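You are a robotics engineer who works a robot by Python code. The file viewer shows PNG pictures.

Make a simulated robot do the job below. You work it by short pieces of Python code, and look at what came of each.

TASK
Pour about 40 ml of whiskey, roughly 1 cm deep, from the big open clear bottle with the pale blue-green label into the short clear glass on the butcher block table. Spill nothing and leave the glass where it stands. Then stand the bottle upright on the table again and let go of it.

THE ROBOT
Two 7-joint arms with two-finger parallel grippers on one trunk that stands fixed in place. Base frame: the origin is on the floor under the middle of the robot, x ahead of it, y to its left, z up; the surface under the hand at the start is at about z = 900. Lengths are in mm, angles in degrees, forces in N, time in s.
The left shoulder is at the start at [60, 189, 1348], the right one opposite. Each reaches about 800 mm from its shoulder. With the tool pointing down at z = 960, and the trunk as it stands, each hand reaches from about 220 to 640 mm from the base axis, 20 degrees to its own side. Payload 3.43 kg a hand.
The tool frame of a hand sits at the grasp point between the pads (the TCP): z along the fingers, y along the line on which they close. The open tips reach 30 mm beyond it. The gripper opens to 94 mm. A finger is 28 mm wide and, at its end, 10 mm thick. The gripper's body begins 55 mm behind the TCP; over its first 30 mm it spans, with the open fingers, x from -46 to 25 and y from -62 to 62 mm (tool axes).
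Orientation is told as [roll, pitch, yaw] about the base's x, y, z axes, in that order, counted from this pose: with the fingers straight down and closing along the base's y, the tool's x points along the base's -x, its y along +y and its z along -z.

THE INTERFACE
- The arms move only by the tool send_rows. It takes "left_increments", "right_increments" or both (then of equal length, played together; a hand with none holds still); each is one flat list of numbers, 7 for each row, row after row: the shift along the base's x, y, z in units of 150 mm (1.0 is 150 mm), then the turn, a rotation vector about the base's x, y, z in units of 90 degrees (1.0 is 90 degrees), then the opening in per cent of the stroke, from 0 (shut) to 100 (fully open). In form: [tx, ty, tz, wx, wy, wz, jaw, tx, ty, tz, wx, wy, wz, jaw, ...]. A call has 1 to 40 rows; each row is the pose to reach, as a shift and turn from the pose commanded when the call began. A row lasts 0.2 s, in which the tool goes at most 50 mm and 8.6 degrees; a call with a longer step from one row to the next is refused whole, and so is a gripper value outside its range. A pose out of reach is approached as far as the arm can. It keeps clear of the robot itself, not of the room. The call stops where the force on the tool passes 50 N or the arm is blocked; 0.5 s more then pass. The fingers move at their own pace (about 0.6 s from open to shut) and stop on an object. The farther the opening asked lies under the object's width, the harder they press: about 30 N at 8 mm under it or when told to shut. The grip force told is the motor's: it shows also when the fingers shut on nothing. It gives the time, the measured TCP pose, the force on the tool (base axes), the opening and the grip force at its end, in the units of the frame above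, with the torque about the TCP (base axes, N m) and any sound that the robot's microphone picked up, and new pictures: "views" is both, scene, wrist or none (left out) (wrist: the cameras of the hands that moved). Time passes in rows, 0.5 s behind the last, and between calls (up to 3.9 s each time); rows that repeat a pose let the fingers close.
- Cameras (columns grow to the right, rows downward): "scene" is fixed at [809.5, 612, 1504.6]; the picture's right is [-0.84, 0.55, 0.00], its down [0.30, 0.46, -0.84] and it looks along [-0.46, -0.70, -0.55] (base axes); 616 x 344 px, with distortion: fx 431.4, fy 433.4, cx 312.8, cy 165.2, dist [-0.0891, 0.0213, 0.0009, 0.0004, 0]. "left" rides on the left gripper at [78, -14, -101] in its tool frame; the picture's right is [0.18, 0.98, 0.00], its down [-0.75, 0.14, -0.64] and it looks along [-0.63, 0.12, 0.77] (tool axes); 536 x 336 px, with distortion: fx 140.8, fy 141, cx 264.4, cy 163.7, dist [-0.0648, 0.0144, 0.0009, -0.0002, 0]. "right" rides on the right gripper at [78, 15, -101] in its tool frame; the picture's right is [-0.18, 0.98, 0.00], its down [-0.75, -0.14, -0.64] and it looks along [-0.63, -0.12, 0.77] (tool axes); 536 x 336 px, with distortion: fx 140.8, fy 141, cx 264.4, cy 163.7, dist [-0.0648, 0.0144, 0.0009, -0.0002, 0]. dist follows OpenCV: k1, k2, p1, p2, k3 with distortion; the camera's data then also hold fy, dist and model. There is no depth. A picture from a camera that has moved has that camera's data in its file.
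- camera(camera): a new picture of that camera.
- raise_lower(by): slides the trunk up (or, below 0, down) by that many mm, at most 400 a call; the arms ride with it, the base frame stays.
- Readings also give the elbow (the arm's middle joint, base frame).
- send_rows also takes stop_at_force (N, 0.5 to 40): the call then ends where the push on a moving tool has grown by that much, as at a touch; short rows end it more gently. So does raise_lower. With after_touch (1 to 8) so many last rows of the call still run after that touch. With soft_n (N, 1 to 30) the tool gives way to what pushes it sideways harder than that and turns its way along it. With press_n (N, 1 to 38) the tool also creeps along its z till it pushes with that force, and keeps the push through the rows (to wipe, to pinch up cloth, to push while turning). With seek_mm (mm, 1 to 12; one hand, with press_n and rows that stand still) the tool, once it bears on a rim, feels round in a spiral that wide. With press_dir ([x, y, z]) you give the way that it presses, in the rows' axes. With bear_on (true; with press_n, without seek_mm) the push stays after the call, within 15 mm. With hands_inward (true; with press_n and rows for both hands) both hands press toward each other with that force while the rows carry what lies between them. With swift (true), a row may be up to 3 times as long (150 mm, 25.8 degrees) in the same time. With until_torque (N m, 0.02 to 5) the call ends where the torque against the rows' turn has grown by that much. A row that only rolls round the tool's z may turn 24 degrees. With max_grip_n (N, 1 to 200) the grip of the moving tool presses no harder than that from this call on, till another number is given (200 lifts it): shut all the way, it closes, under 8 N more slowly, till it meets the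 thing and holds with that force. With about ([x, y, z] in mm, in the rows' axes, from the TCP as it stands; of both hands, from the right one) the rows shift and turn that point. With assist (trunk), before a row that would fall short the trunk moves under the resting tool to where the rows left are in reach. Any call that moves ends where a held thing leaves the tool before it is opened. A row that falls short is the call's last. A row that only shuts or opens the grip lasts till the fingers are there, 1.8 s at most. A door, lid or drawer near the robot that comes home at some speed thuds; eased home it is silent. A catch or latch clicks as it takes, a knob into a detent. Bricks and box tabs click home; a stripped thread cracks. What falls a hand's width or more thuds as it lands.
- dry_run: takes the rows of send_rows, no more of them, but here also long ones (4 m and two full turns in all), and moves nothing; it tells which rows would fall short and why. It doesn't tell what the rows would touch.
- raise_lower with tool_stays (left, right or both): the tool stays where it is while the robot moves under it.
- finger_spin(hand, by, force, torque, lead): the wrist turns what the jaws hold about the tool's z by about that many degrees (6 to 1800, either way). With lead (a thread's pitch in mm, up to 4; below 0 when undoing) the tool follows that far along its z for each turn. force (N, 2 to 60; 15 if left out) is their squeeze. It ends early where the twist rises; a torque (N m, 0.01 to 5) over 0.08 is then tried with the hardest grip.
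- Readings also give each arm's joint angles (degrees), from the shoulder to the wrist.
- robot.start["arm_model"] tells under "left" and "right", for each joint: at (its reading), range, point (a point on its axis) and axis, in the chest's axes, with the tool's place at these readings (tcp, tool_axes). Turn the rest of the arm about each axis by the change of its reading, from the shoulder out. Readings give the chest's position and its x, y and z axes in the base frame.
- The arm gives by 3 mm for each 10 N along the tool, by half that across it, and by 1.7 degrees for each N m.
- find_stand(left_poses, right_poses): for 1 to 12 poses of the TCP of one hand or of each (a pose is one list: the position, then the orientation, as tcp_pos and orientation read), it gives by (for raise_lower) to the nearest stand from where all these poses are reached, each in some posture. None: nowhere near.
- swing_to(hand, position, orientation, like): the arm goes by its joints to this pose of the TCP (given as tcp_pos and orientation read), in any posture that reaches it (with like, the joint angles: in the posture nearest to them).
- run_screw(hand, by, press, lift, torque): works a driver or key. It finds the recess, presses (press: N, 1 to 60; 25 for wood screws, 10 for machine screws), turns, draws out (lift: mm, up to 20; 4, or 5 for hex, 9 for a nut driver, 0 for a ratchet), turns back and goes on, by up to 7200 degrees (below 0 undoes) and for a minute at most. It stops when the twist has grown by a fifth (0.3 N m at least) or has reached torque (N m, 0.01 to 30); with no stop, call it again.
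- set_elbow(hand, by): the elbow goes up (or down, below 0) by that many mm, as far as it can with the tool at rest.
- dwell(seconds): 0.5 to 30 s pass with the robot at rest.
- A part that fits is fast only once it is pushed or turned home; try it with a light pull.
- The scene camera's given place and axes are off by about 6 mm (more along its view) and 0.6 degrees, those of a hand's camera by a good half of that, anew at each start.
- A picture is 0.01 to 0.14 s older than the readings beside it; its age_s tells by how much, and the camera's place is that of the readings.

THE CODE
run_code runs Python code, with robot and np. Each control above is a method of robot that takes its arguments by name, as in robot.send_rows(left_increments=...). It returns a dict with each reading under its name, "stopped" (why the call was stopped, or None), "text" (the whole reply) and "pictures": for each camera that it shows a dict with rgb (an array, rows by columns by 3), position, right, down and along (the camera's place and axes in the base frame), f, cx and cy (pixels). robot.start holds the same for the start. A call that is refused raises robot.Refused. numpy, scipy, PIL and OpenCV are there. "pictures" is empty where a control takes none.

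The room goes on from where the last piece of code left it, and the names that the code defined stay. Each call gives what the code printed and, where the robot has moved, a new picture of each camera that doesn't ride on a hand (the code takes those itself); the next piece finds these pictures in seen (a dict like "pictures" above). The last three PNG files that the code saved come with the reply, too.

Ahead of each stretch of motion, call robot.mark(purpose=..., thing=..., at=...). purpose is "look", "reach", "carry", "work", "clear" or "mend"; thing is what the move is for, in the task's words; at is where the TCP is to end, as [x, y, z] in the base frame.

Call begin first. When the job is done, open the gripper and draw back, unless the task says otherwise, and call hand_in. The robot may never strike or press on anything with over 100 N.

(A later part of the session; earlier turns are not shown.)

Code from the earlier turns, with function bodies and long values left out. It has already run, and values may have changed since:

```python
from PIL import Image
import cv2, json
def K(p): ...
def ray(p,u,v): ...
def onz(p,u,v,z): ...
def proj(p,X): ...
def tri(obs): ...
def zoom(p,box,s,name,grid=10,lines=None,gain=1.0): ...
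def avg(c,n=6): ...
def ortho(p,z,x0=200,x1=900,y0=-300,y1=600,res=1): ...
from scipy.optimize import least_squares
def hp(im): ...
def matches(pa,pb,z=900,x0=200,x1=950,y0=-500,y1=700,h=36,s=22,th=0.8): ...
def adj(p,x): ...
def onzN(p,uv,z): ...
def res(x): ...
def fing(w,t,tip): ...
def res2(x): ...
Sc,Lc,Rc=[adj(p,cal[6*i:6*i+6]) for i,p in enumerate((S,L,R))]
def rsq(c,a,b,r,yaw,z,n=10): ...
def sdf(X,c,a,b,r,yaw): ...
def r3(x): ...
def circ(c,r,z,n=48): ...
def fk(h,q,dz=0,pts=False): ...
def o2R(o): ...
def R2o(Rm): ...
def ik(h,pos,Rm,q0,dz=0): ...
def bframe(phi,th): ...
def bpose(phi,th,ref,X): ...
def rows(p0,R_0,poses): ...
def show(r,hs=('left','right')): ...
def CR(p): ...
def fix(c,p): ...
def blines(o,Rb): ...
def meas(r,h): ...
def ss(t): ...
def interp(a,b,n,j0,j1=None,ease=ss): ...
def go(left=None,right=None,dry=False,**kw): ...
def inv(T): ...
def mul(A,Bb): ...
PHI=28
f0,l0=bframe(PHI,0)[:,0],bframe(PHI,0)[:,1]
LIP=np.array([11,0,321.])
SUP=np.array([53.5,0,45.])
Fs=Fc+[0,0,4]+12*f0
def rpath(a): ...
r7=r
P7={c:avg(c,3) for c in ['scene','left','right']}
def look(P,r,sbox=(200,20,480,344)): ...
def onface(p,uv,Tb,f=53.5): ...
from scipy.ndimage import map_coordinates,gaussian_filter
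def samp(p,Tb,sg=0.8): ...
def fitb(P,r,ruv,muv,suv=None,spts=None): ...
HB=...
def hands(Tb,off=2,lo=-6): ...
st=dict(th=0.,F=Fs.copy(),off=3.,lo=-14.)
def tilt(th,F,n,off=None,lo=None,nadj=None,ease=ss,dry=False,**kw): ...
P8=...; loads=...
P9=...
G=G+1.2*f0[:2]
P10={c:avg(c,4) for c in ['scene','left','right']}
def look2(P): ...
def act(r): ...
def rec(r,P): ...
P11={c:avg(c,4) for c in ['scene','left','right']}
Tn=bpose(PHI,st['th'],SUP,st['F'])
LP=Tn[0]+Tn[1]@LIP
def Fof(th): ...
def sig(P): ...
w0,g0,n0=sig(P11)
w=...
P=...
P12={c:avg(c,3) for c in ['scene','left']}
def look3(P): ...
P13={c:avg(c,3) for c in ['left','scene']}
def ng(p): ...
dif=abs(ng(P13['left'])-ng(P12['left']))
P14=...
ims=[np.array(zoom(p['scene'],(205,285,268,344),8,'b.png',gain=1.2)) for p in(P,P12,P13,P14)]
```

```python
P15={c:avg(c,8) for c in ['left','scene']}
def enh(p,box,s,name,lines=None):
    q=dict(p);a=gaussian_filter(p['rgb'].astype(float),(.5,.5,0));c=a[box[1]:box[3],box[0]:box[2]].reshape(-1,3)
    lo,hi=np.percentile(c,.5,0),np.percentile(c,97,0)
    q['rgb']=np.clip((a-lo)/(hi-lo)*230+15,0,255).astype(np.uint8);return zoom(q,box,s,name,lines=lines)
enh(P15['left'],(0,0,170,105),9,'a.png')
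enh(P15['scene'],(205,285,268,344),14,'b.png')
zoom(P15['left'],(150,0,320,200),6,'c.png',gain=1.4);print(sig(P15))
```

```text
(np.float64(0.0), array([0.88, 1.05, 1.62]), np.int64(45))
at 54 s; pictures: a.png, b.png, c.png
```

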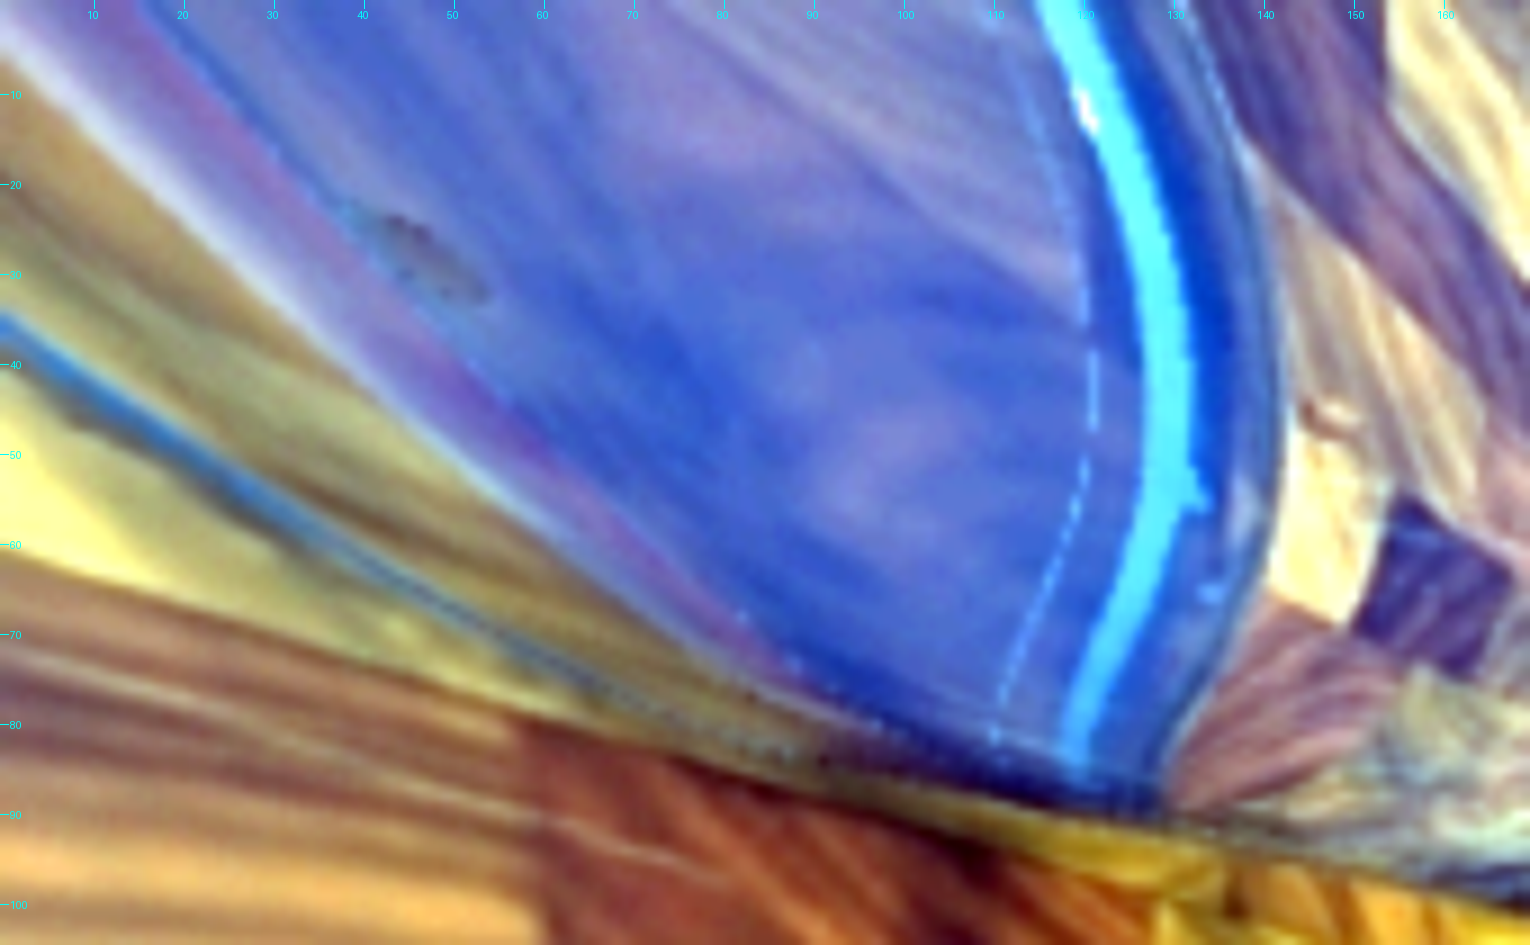

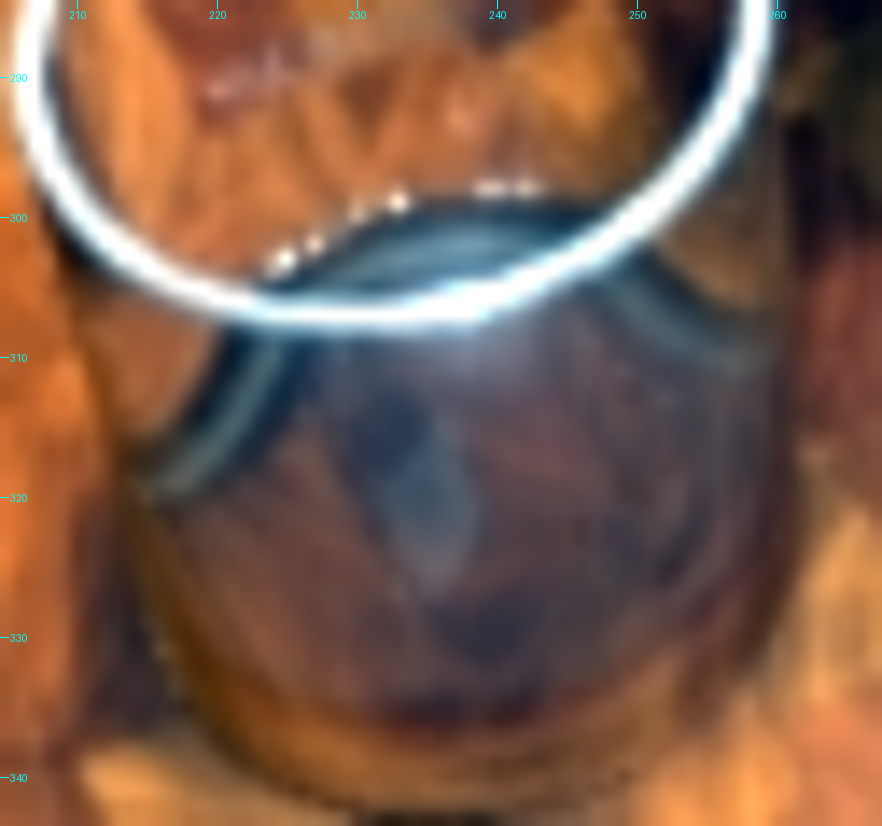

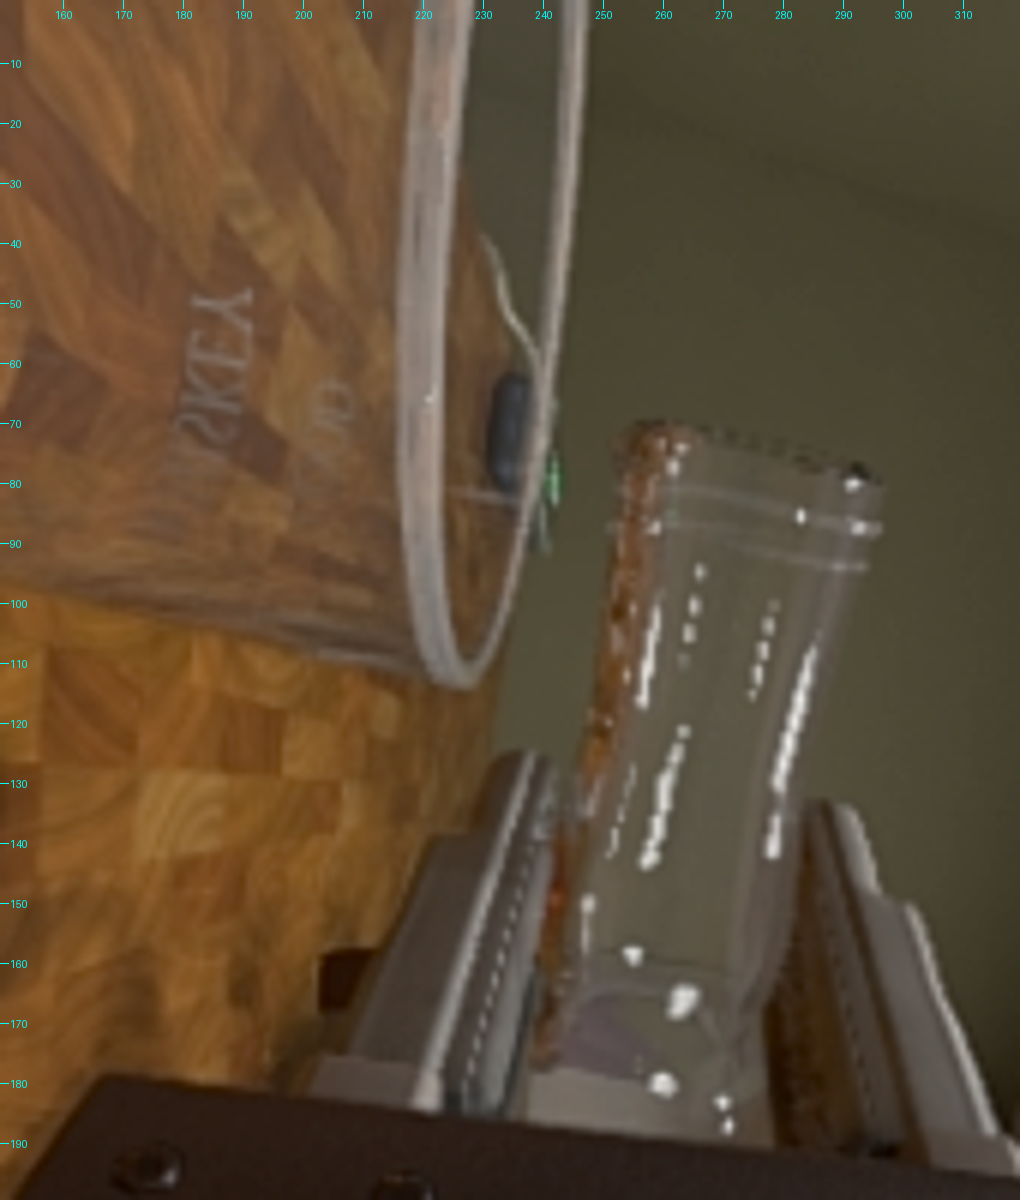

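```python
pl_=fix('left',P15['left']);ps=fix('scene',P15['scene'])
rimL=[(223.5,0),(220.5,30),(219.5,60),(220,90),(222.5,106),(226.5,112),(232.5,103),(237,85),(241.5,55),(245.3,0)]
rimL10=[(166,0),(170,30),(176,57),(186,88),(195,102),(202,105.5),(210,100),(216,85),(219,50),(217,0)]
rimL9=[(55,0),(78,33),(100,60),(125,87),(145,101),(157,103),(170,99),(179,80),(176,37),(164,0)]
rimS=[(206.6,289),(210,279),(220,270.5),(237,266.8),(250,270),(257.5,279),(258.3,286),(255,294),(238,306.2),(225,306.7),(212,301)]
def dcurve(p,C,uv):
    c=proj(p,C);a=c[:-1];d=c[1:]-a;o=[]
    for q in np.array(uv,float):
        t=np.clip(((q-a)*d).sum(1)/(d*d).sum(1),0,1);e=q-a-d*t[:,None];n=np.linalg.norm(e,axis=1);k=n.argmin();o.append(n[k]*np.sign(d[k,0]*e[k,1]-d[k,1]*e[k,0]))
    return np.array(o)
def f(x):
    C=circ(x[:2],x[2],x[3],300);sh=lambda p:adj(fix('left',p),np.r_[x[4:7],0,0,0])
    return np.r_[dcurve(sh(P15['left']),C,rimL),dcurve(sh(P10['left']),C,rimL10),dcurve(sh(P9['left']),C,rimL9),dcurve(ps,C,rimS)*3,x[4:7]/2]
s=least_squares(f,[*G,39.5,991,0,0,0]);print(s.x,s.fun);gx=s.x;Gc=gx[:2]
shl=lambda p:adj(fix('left',p),np.r_[gx[4:7],0,0,0]);pl_=shl(P15['left'])
for p,uv in [(pl_,u) for u in[(0,61),(30,70),(57,78.5),(100,88),(135,96),(170,101),(200,109)]]:
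    d=ray(p,*uv);o=p['position'];t=((Gc-o[:2])@d[:2])/(d[:2]@d[:2]);X=o+d*t;print('silh r,z',round(np.linalg.norm(X[:2]-Gc),1),round(X[2],1))
def hit(o,d,r0,k,far=False):
    # radius r0+k*(z-920)
    q=o[:2]-Gc;a=r0+k*(o[2]-920);b=k*d[2]
    A=d[:2]@d[:2]-b*b;Bq=q@d[:2]-a*b;C=q@q-a*a;D=Bq*Bq-A*C
    t=(-Bq+(1 if far else -1)*np.sqrt(max(D,0)))/A;X=o+d*t;n=np.r_[(X[:2]-Gc)/np.linalg.norm(X[:2]-Gc),-k];return X,n/np.linalg.norm(n)
def refr(d,n,e):
    c=-d@n;return e*d+(e*c-np.sqrt(max(0,1-e*e*(1-c*c))))*n
def wallz(p,uv,ro,t,k,far):
    d=ray(p,*uv);X,n=hit(p['position'],d,ro,k)
    if X[2]>gx[3]: return hit(p['position'],d,ro-t,k,True)[0][2]
    d=refr(d,n,1/1.5);X,n=hit(X,d,ro-t,k)
    if far: d=refr(d,n,1.5);X,n=hit(X,d,ro-t,k,True)
    return X[2]
tf=[(130.5,0),(137,15),(141,30),(142.3,45),(140.5,62),(135,75),(129,85)];tn=[(16.5,0),(25,10),(35,21),(50,37.5),(60,48),(80,67),(90,75)];bn=[(0,6),(17,22),(33,37),(50,52),(70,68),(85,78)]
for ro in(37,38,39):
    k=(gx[2]+1.3-ro)/(gx[3]-920);print('ro',ro)
    for nm,p,U,far in[('top far',pl_,tf,1),('top near',pl_,tn,0),('bottom near',pl_,bn,0),('scene top far',ps,[(233,299.3),(240,298.3)],1),('scene top near',ps,[(236,334.5)],0),('scene bottom',ps,[(236,338.3)],0)]:
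        print('  ',nm,np.array([wallz(p,u,ro,2.7,k,far) for u in U]))
```

```text
[660.44 175.56  39.44 992.    -2.54  -0.88   0.42] [-0.87 -0.95 -1.54 -1.5  -1.81 -0.77  0.98  1.13  1.07  1.25  4.06  3.23
  1.98  1.48  0.9   0.04 -0.66 -0.38 -1.46 -0.85 -1.13 -0.97 -1.84 -0.88
  0.53  0.2   1.09  0.7   0.39  1.02 -0.55  0.2   0.3  -0.47  0.34 -0.45
 -0.24 -0.67  1.26 -0.29 -0.96 -1.27 -0.44  0.21]
silh r,z 37.1 863.6
silh r,z 37.7 874.1
silh r,z 38.8 885.9
silh r,z 38.7 908.8
silh r,z 39.4 930.8
silh r,z 38.2 953.8
silh r,z 39.6 974.7
ro 37
   top far [913.81 914.03 913.82 913.31 913.3  914.51 922.78]
   top near [919.59 919.51 919.57 919.45 919.31 918.91 918.65]
   bottom near [912.25 912.29 912.11 911.86 911.22 909.96]
   scene top far [921.52 921.51]
   scene top near [921.34]
   scene bottom [910.82]
ro 38
   top far [913.04 913.31 913.11 912.56 912.42 913.3  919.81]
   top near [920.77 920.7  920.79 920.73 920.67 920.58 920.68]
   bottom near [913.69 913.78 913.68 913.62 913.47 913.41]
   scene top far [920.41 920.38]
   scene top near [922.74]
   scene bottom [912.48]
ro 39
   top far [912.26 912.57 912.38 911.8  911.54 912.1  917.39]
   top near [921.91 921.85 921.95 921.95 921.95 922.11 922.46]
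   bottom near [915.07 915.2  915.18 915.26 915.47 916.05]
   scene top far [919.27 919.21]
   scene top near [924.08]
   scene bottom [914.06]
at 54 s; pictures: none, as the robot has not moved
```

```python
k=(gx[2]+1.3-38)/(gx[3]-920)
print([round(wallz(pl_,(u,35),38,2.7,k,1),2) for u in(120,130,142,152)])
def topv(p,z,h=55,res=.2):
    a=np.arange(h,-h,-res);X,Y=np.meshgrid(a,a,indexing='ij')
    W=np.r_[Gc,z]+X.reshape(-1,1)*(-l0)+Y.reshape(-1,1)*f0
    uv=proj(p,W).astype(np.float32)
    return cv2.remap(p['rgb'],uv[:,0].reshape(X.shape),uv[:,1].reshape(X.shape),cv2.INTER_CUBIC)
def gr(im):
    g=im[...,0].astype(float);m=g[150:400,200:450];m=m[m>10];lo,hi=np.percentile(m,1)-12,np.percentile(m,99)+12
    o=cv2.cvtColor(np.clip((g-lo)/(hi-lo)*255,0,255).astype(np.uint8),cv2.COLOR_GRAY2RGB);cv2.circle(o,(275,275),int(35.5*5),(0,255,0),1);return o
ims=[topv(p,912) for p in(shl(P11['left']),pl_,Sc,ps)]
Image.fromarray(np.vstack([np.hstack([gr(i) for i in ims[:2]]),np.hstack([gr(i) for i in ims[2:]])])).save('a.png')
Image.fromarray((255*(np.vstack([np.hstack(ims[:2]),np.hstack(ims[2:])])/190.).clip(0,1)).astype(np.uint8)).save('b.png')
ims=[topv(p,901,160,.5) for p in(pl_,shl(P9['left']),Sc)]
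Image.fromarray((255*(np.hstack(ims)/190.).clip(0,1)).astype(np.uint8)).save('c.png')
```

```text
[np.float64(896.95), np.float64(904.19), np.float64(913.14), np.float64(920.76)]
at 54 s; pictures: a.png, b.png, c.png
```

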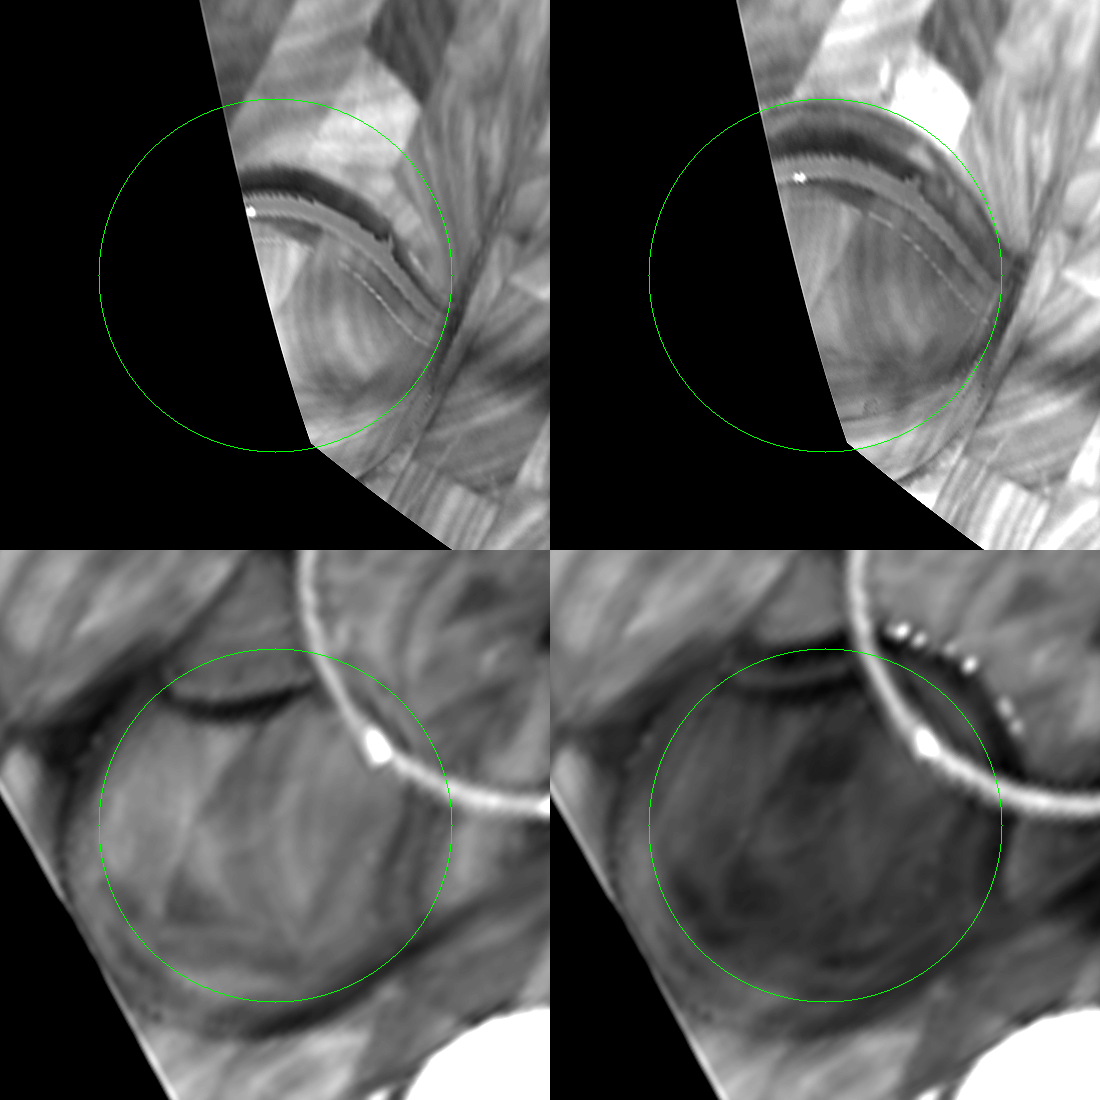

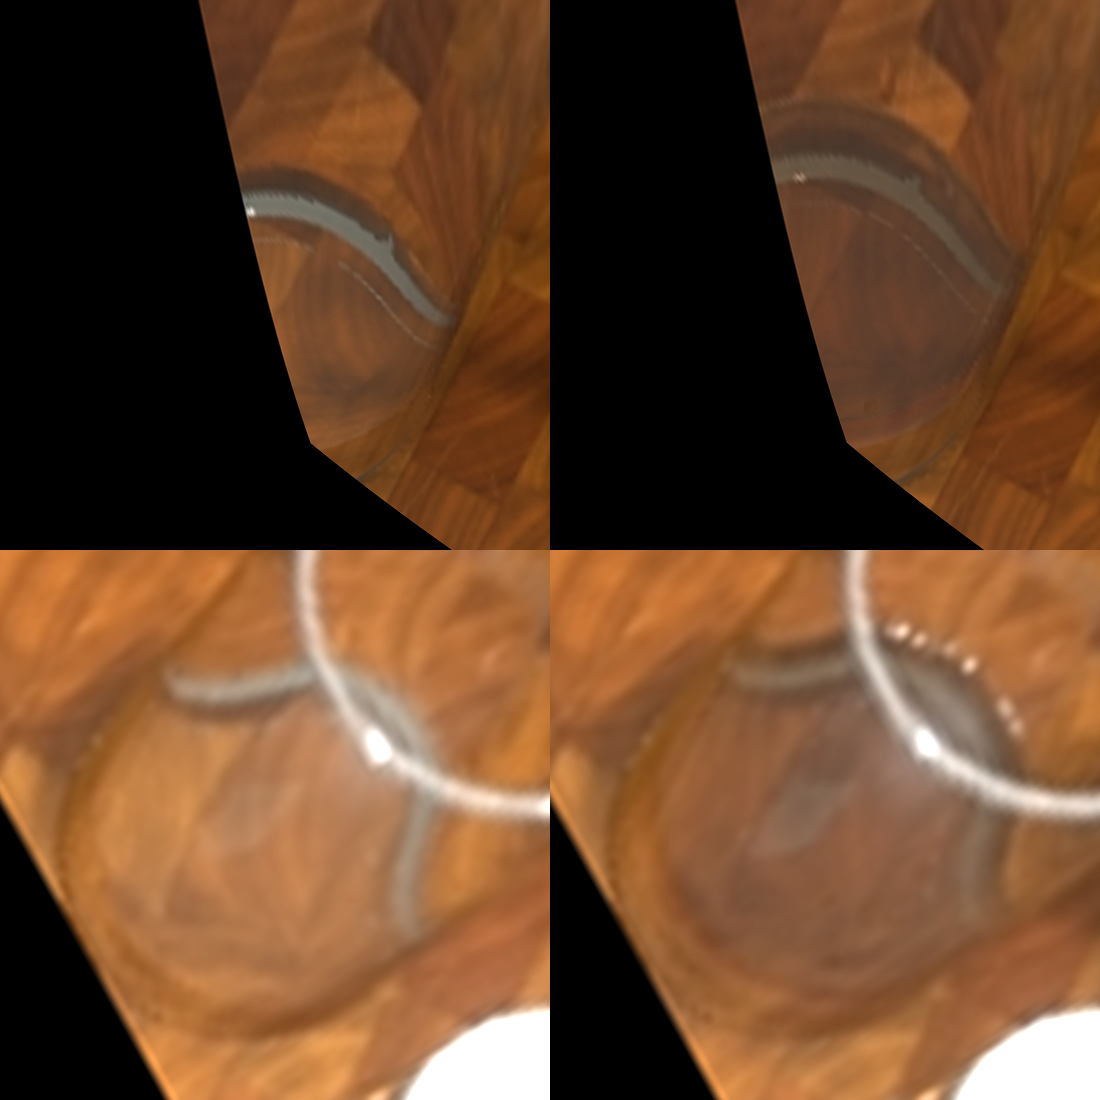

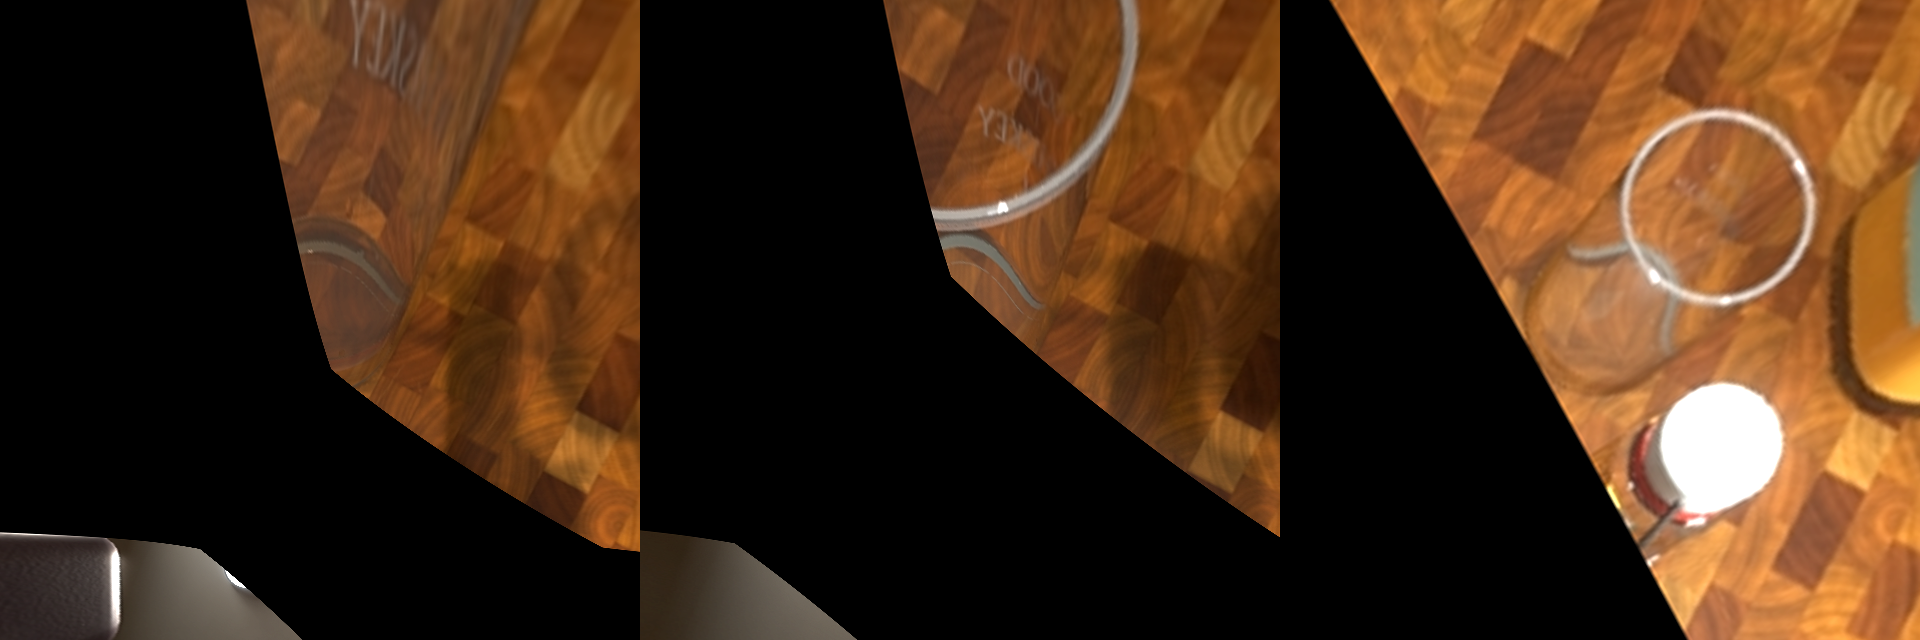

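```python
def om(p,z=901): return ortho(p,z,450,800,-50,300,.5)
ims=[om(p) for p in(fix('left',P15['left']),fix('left',P9['left']),fix('scene',P7['scene']),fix('left',P8['left']))]
for im in ims:
    for i in range(0,700,100): cv2.line(im,(i,0),(i,699),(0,120,120),1);cv2.line(im,(0,i),(699,i),(0,120,120),1)
Image.fromarray((255*(np.vstack([np.hstack(ims[:2]),np.hstack(ims[2:])])/190.).clip(0,1)).astype(np.uint8)).save('c.png')
print(pl_['position'],P15['left']['position'])
```

```text
[ 611.5   279.58 1010.57] [ 613.   280.3 1005.4]
at 54 s; pictures: c.png
```

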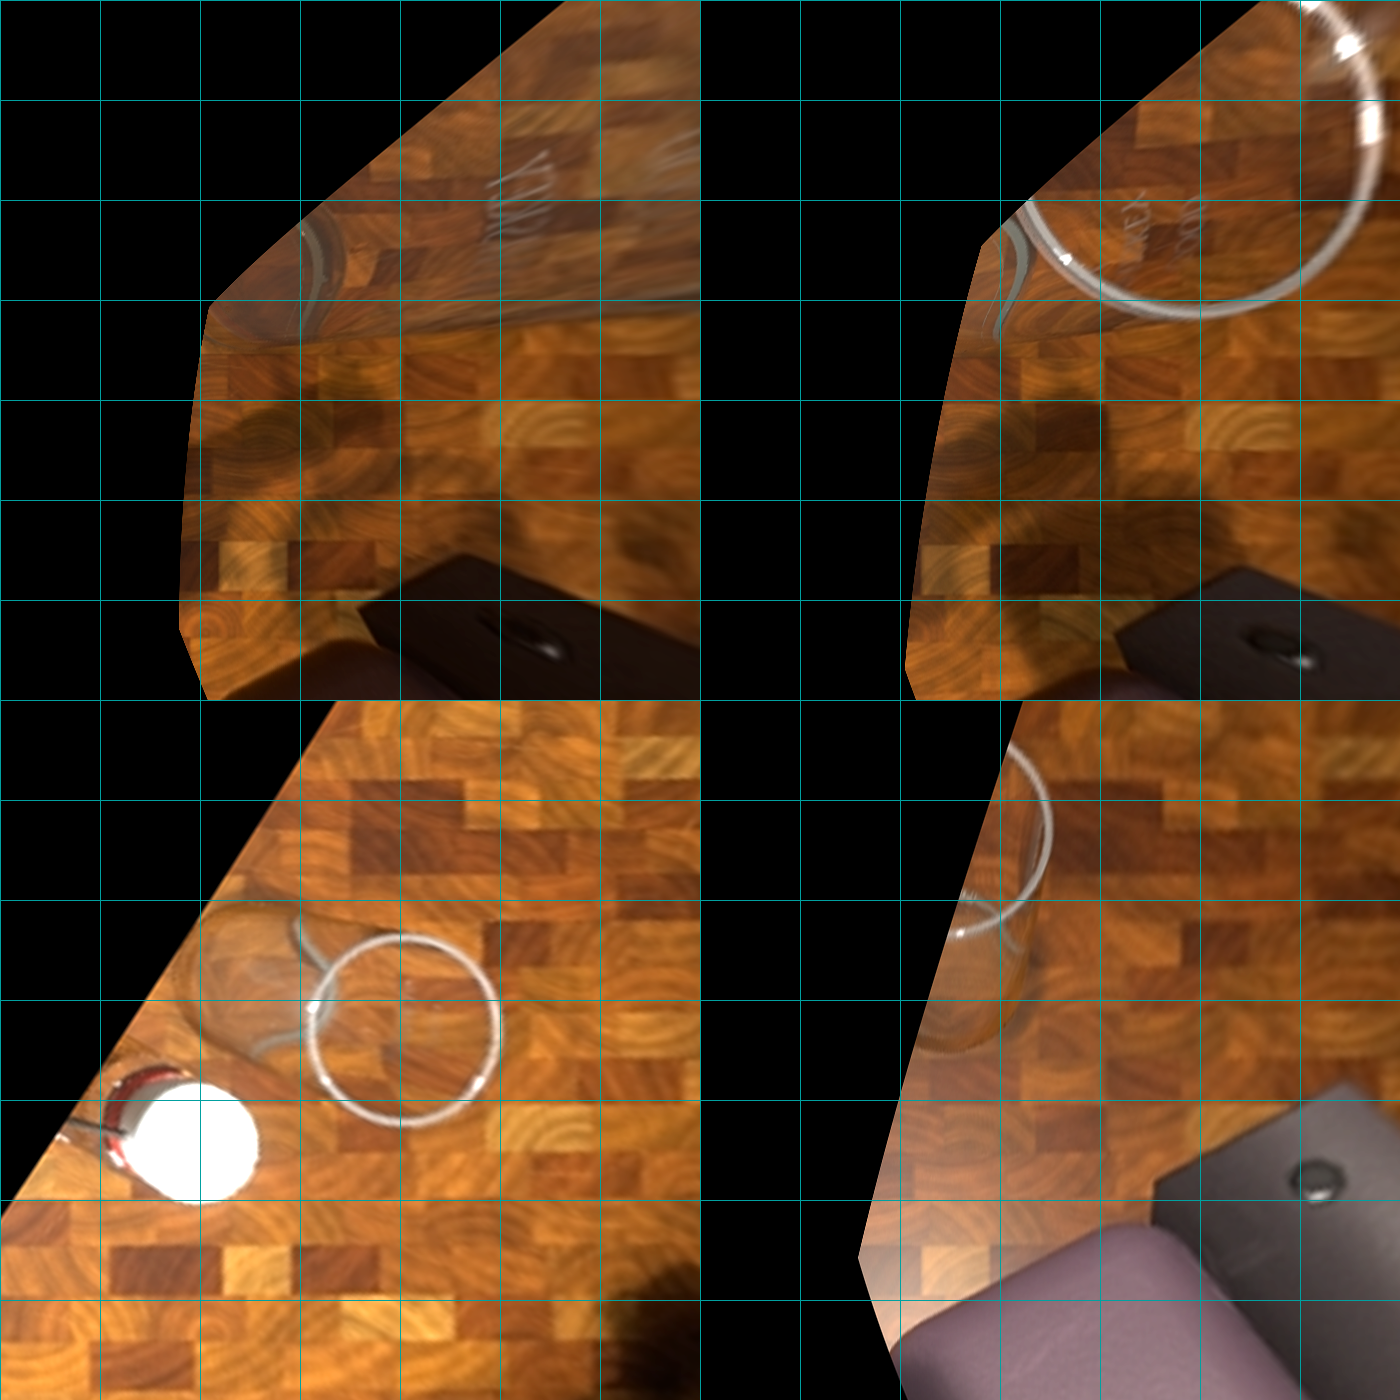

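```python
Fe=Fs+12*f0+4*l0
d=tilt(0,Fe,32,off=2.5,dry=True)['text'];print(d)
if 'every row' in d:
    robot.mark(purpose='work',thing='whiskey bottle',at=hands(bpose(PHI,0,SUP,Fe))[0][0].tolist())
    r=tilt(0,Fe,32,off=2.5);show(r);r16=r;loads(r)
    P16={c:avg(c,3) for c in ['scene','left','right']};look(P16,r)
```

```text
every row is in reach
t 61.0 stopped None chest [3.4, 1.3, 1197.2] {}
left [375.8, 36.7, 1205.2] [-80.1, 89.6, 38.1] [0.1, -0.7, -12.2] [-0.04, -0.12, 0.01] 39.6 28.9 [7.5, 0.4, 36.6, 129.9, -70.0, -85.4, -168.3]
right [442.0, 59.8, 995.2] [-29.0, 89.8, -91.0] [0.1, -0.8, 0.3] [0.01, 0.02, 0.02] 0.3 23.1 [-8.0, 69.2, 26.4, 50.9, -107.0, -100.7, -148.2]
left F(f,l,a) [ -0.24  -0.67 -12.2 ] T [-0.09 -0.09  0.01] err [ 0.73  1.16 -0.23] [ 0.07 -0.39  0.2 ]
right F(f,l,a) [-0.29 -0.75  0.3 ] T [0.02 0.01 0.02] err [-0.97  1.48 -0.23] [-0.17  0.1   0.  ]
at 61 s; pictures: scene, a.png, b.png, c.png
```

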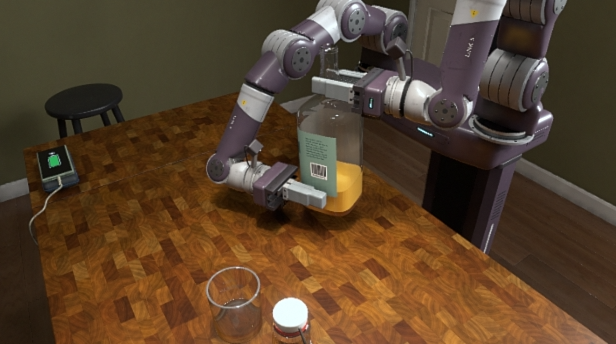

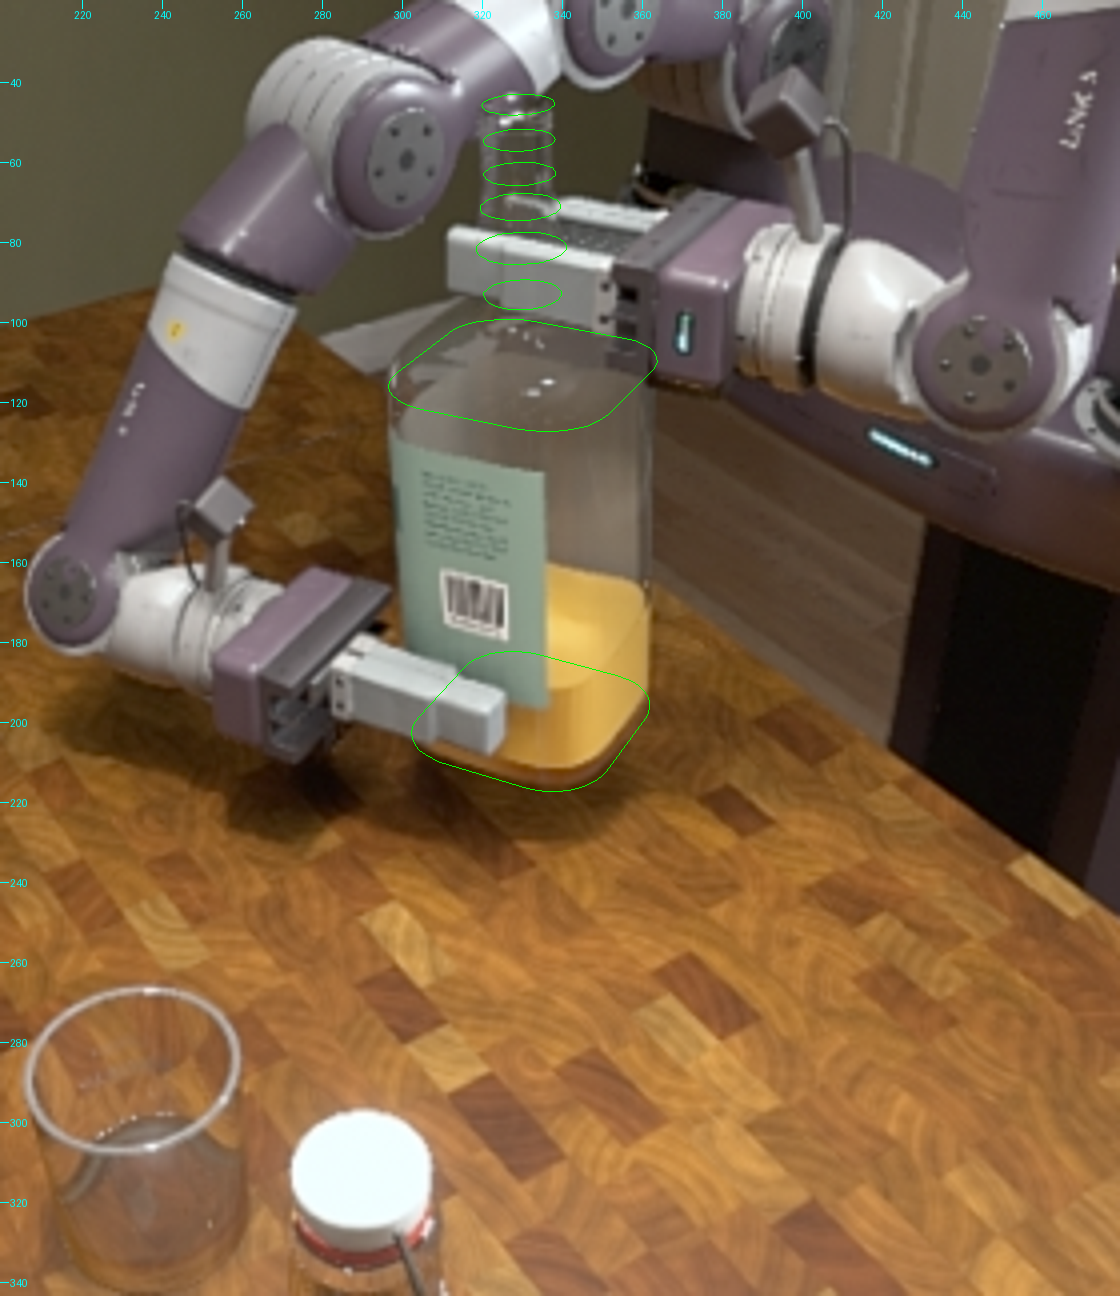

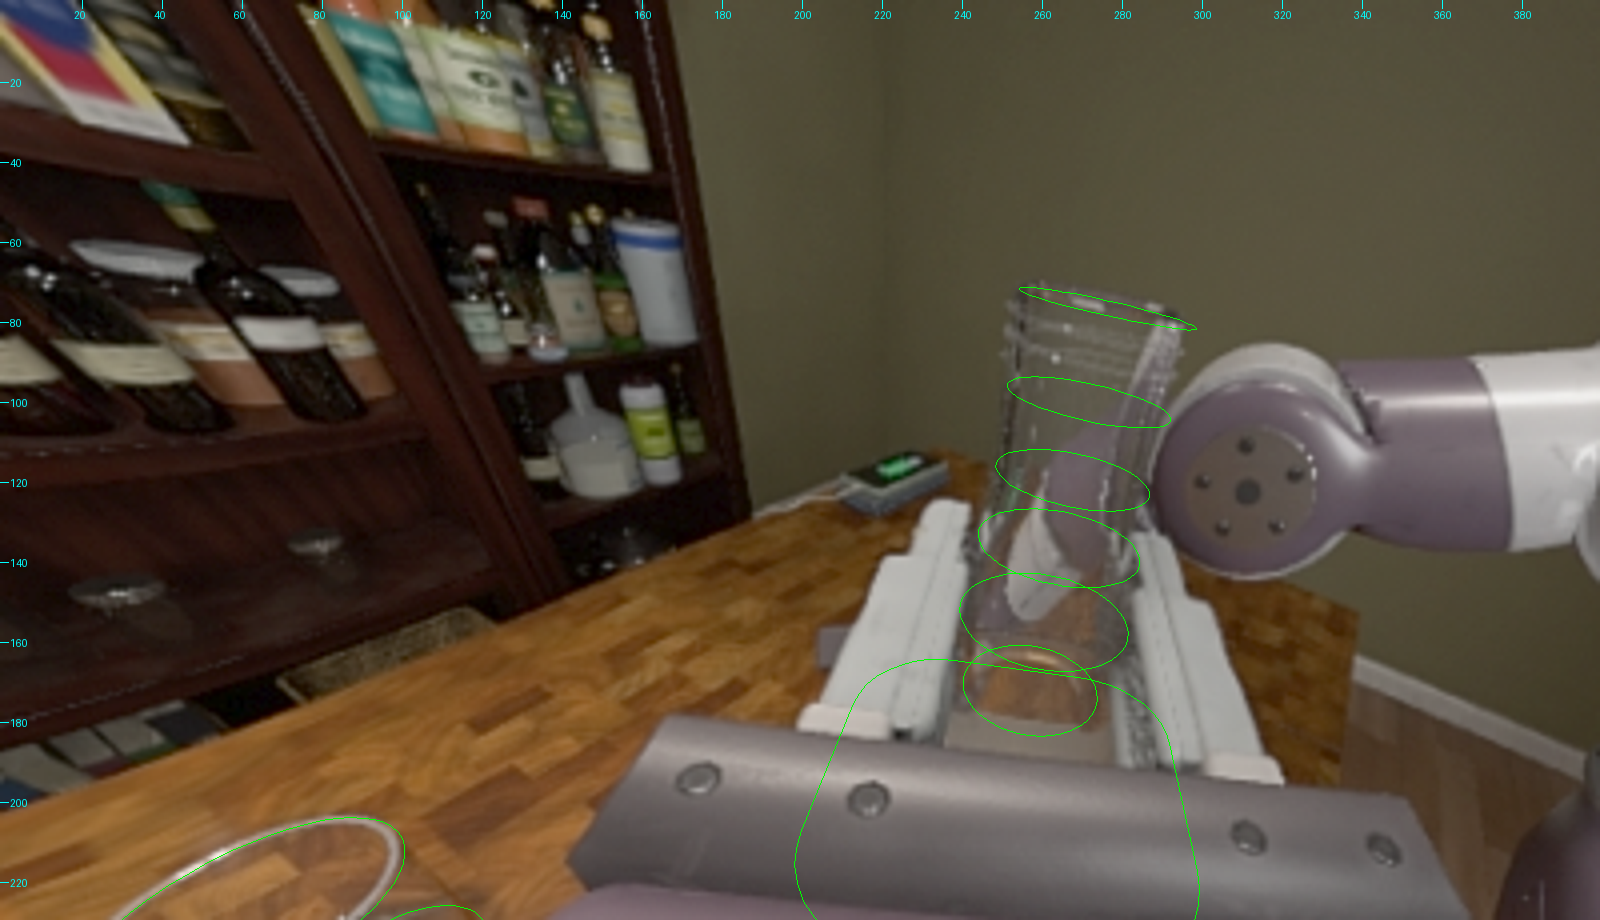

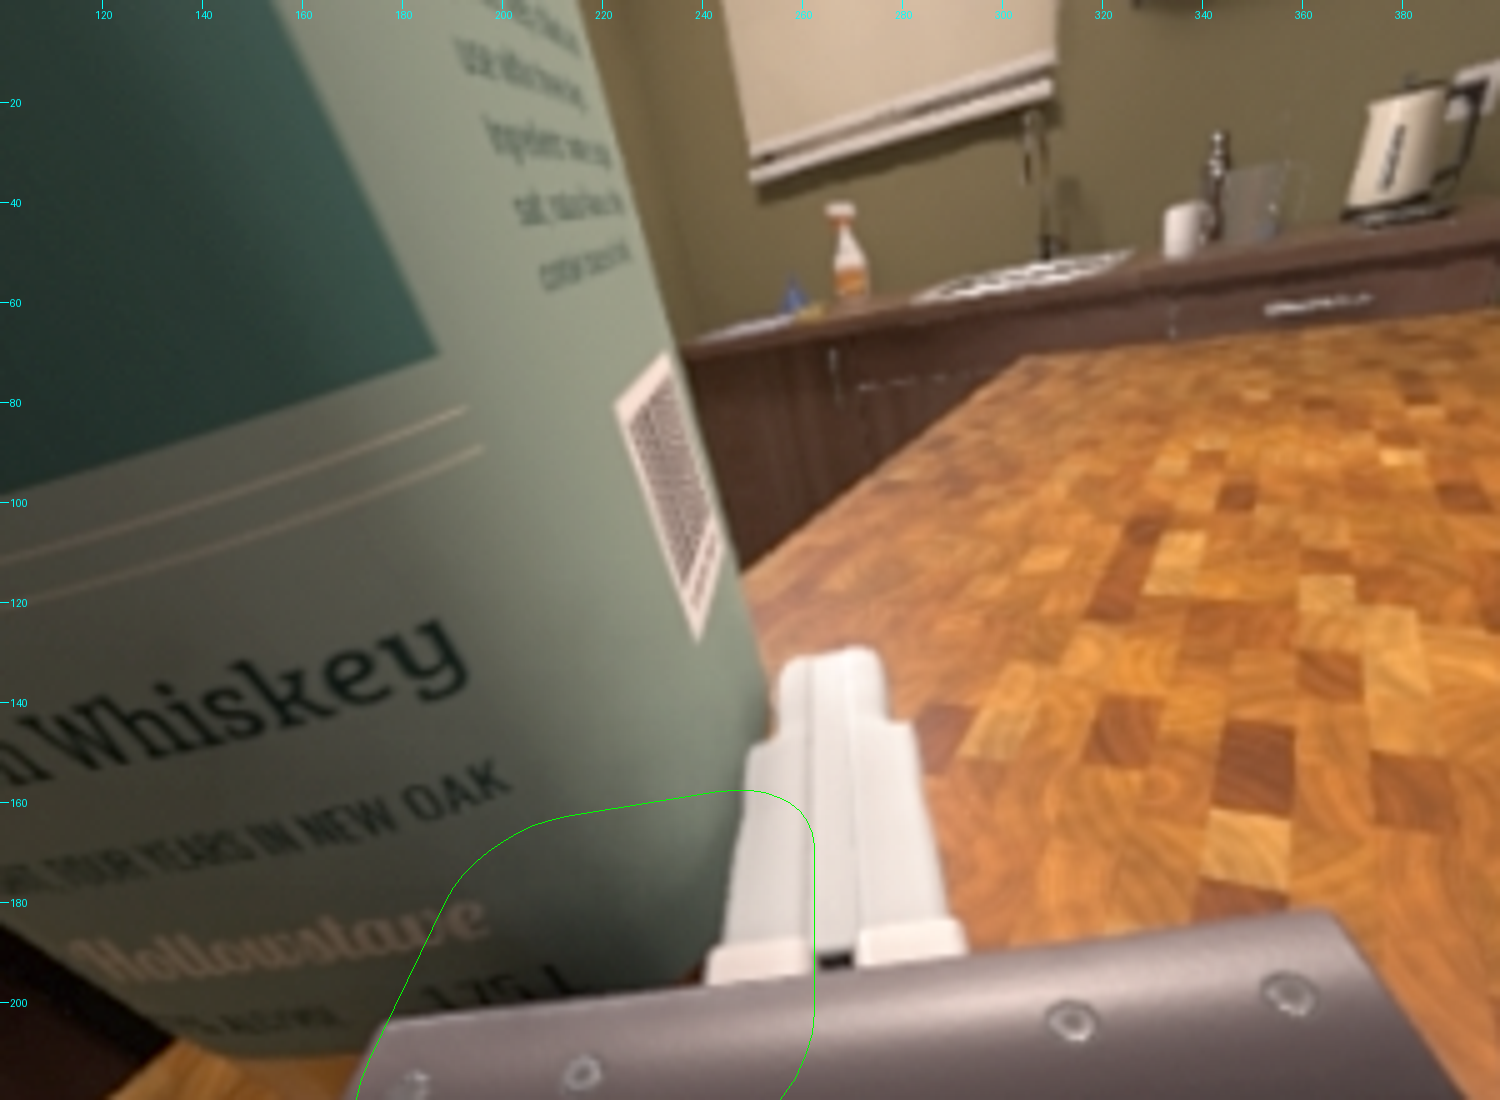

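```python
P17={c:avg(c,8) for c in ['scene','left']}
ims=[np.array(zoom(P7['scene'],(322,150,370,218),12,'t.png')),np.array(zoom(P17['scene'],(321,154,369,222),12,'t.png'))]
Image.fromarray(np.hstack(ims)).save('t.png')
def edge(p,u0,u1,v0,v1,ch=1):
    a=p['rgb'][v0:v1,u0:u1,ch].astype(float).mean(1);g=abs(np.diff(a));k=g.argmax();w=g[max(k-2,0):k+3];w=np.clip(w-0.15*w.max(),0,None)
    return v0+.5+(w*np.arange(max(k-2,0),max(k-2,0)+len(w))).sum()/w.sum()
for p,r_,u,dv_ in[(P7['scene'],r7,339,0),(P17['scene'],r16,338,4)]:
    Tb=mul(meas(r_,'left'),HB);q=fix('scene',p)
    top=edge(p,u,u+3,181+dv_,193+dv_);bot=edge(p,u,u+3,202+dv_,211+dv_);far=edge(p,u,u+3,152+dv_,165+dv_,0)
    sc=np.diff(proj(q,np.array([[46,40,60],[46,40,10]])@Tb[1].T+Tb[0])[:,1])[0]/50
    print(top,bot,far,'near depth mm',(bot-top)/sc,'far',(bot-far)/sc)
zoom(P17['left'],(0,170,200,336),6,'b.png',gain=1.4)
```

```text
186.05194805194805 207.3652786282915 157.31885988279168 near depth mm 51.112252747689794 far 120.01808890797767
191.61498973305956 211.5 160.91330166270785 near depth mm 47.23186400420421 far 120.15603835322085
at 61 s; pictures: t.png, b.png
```

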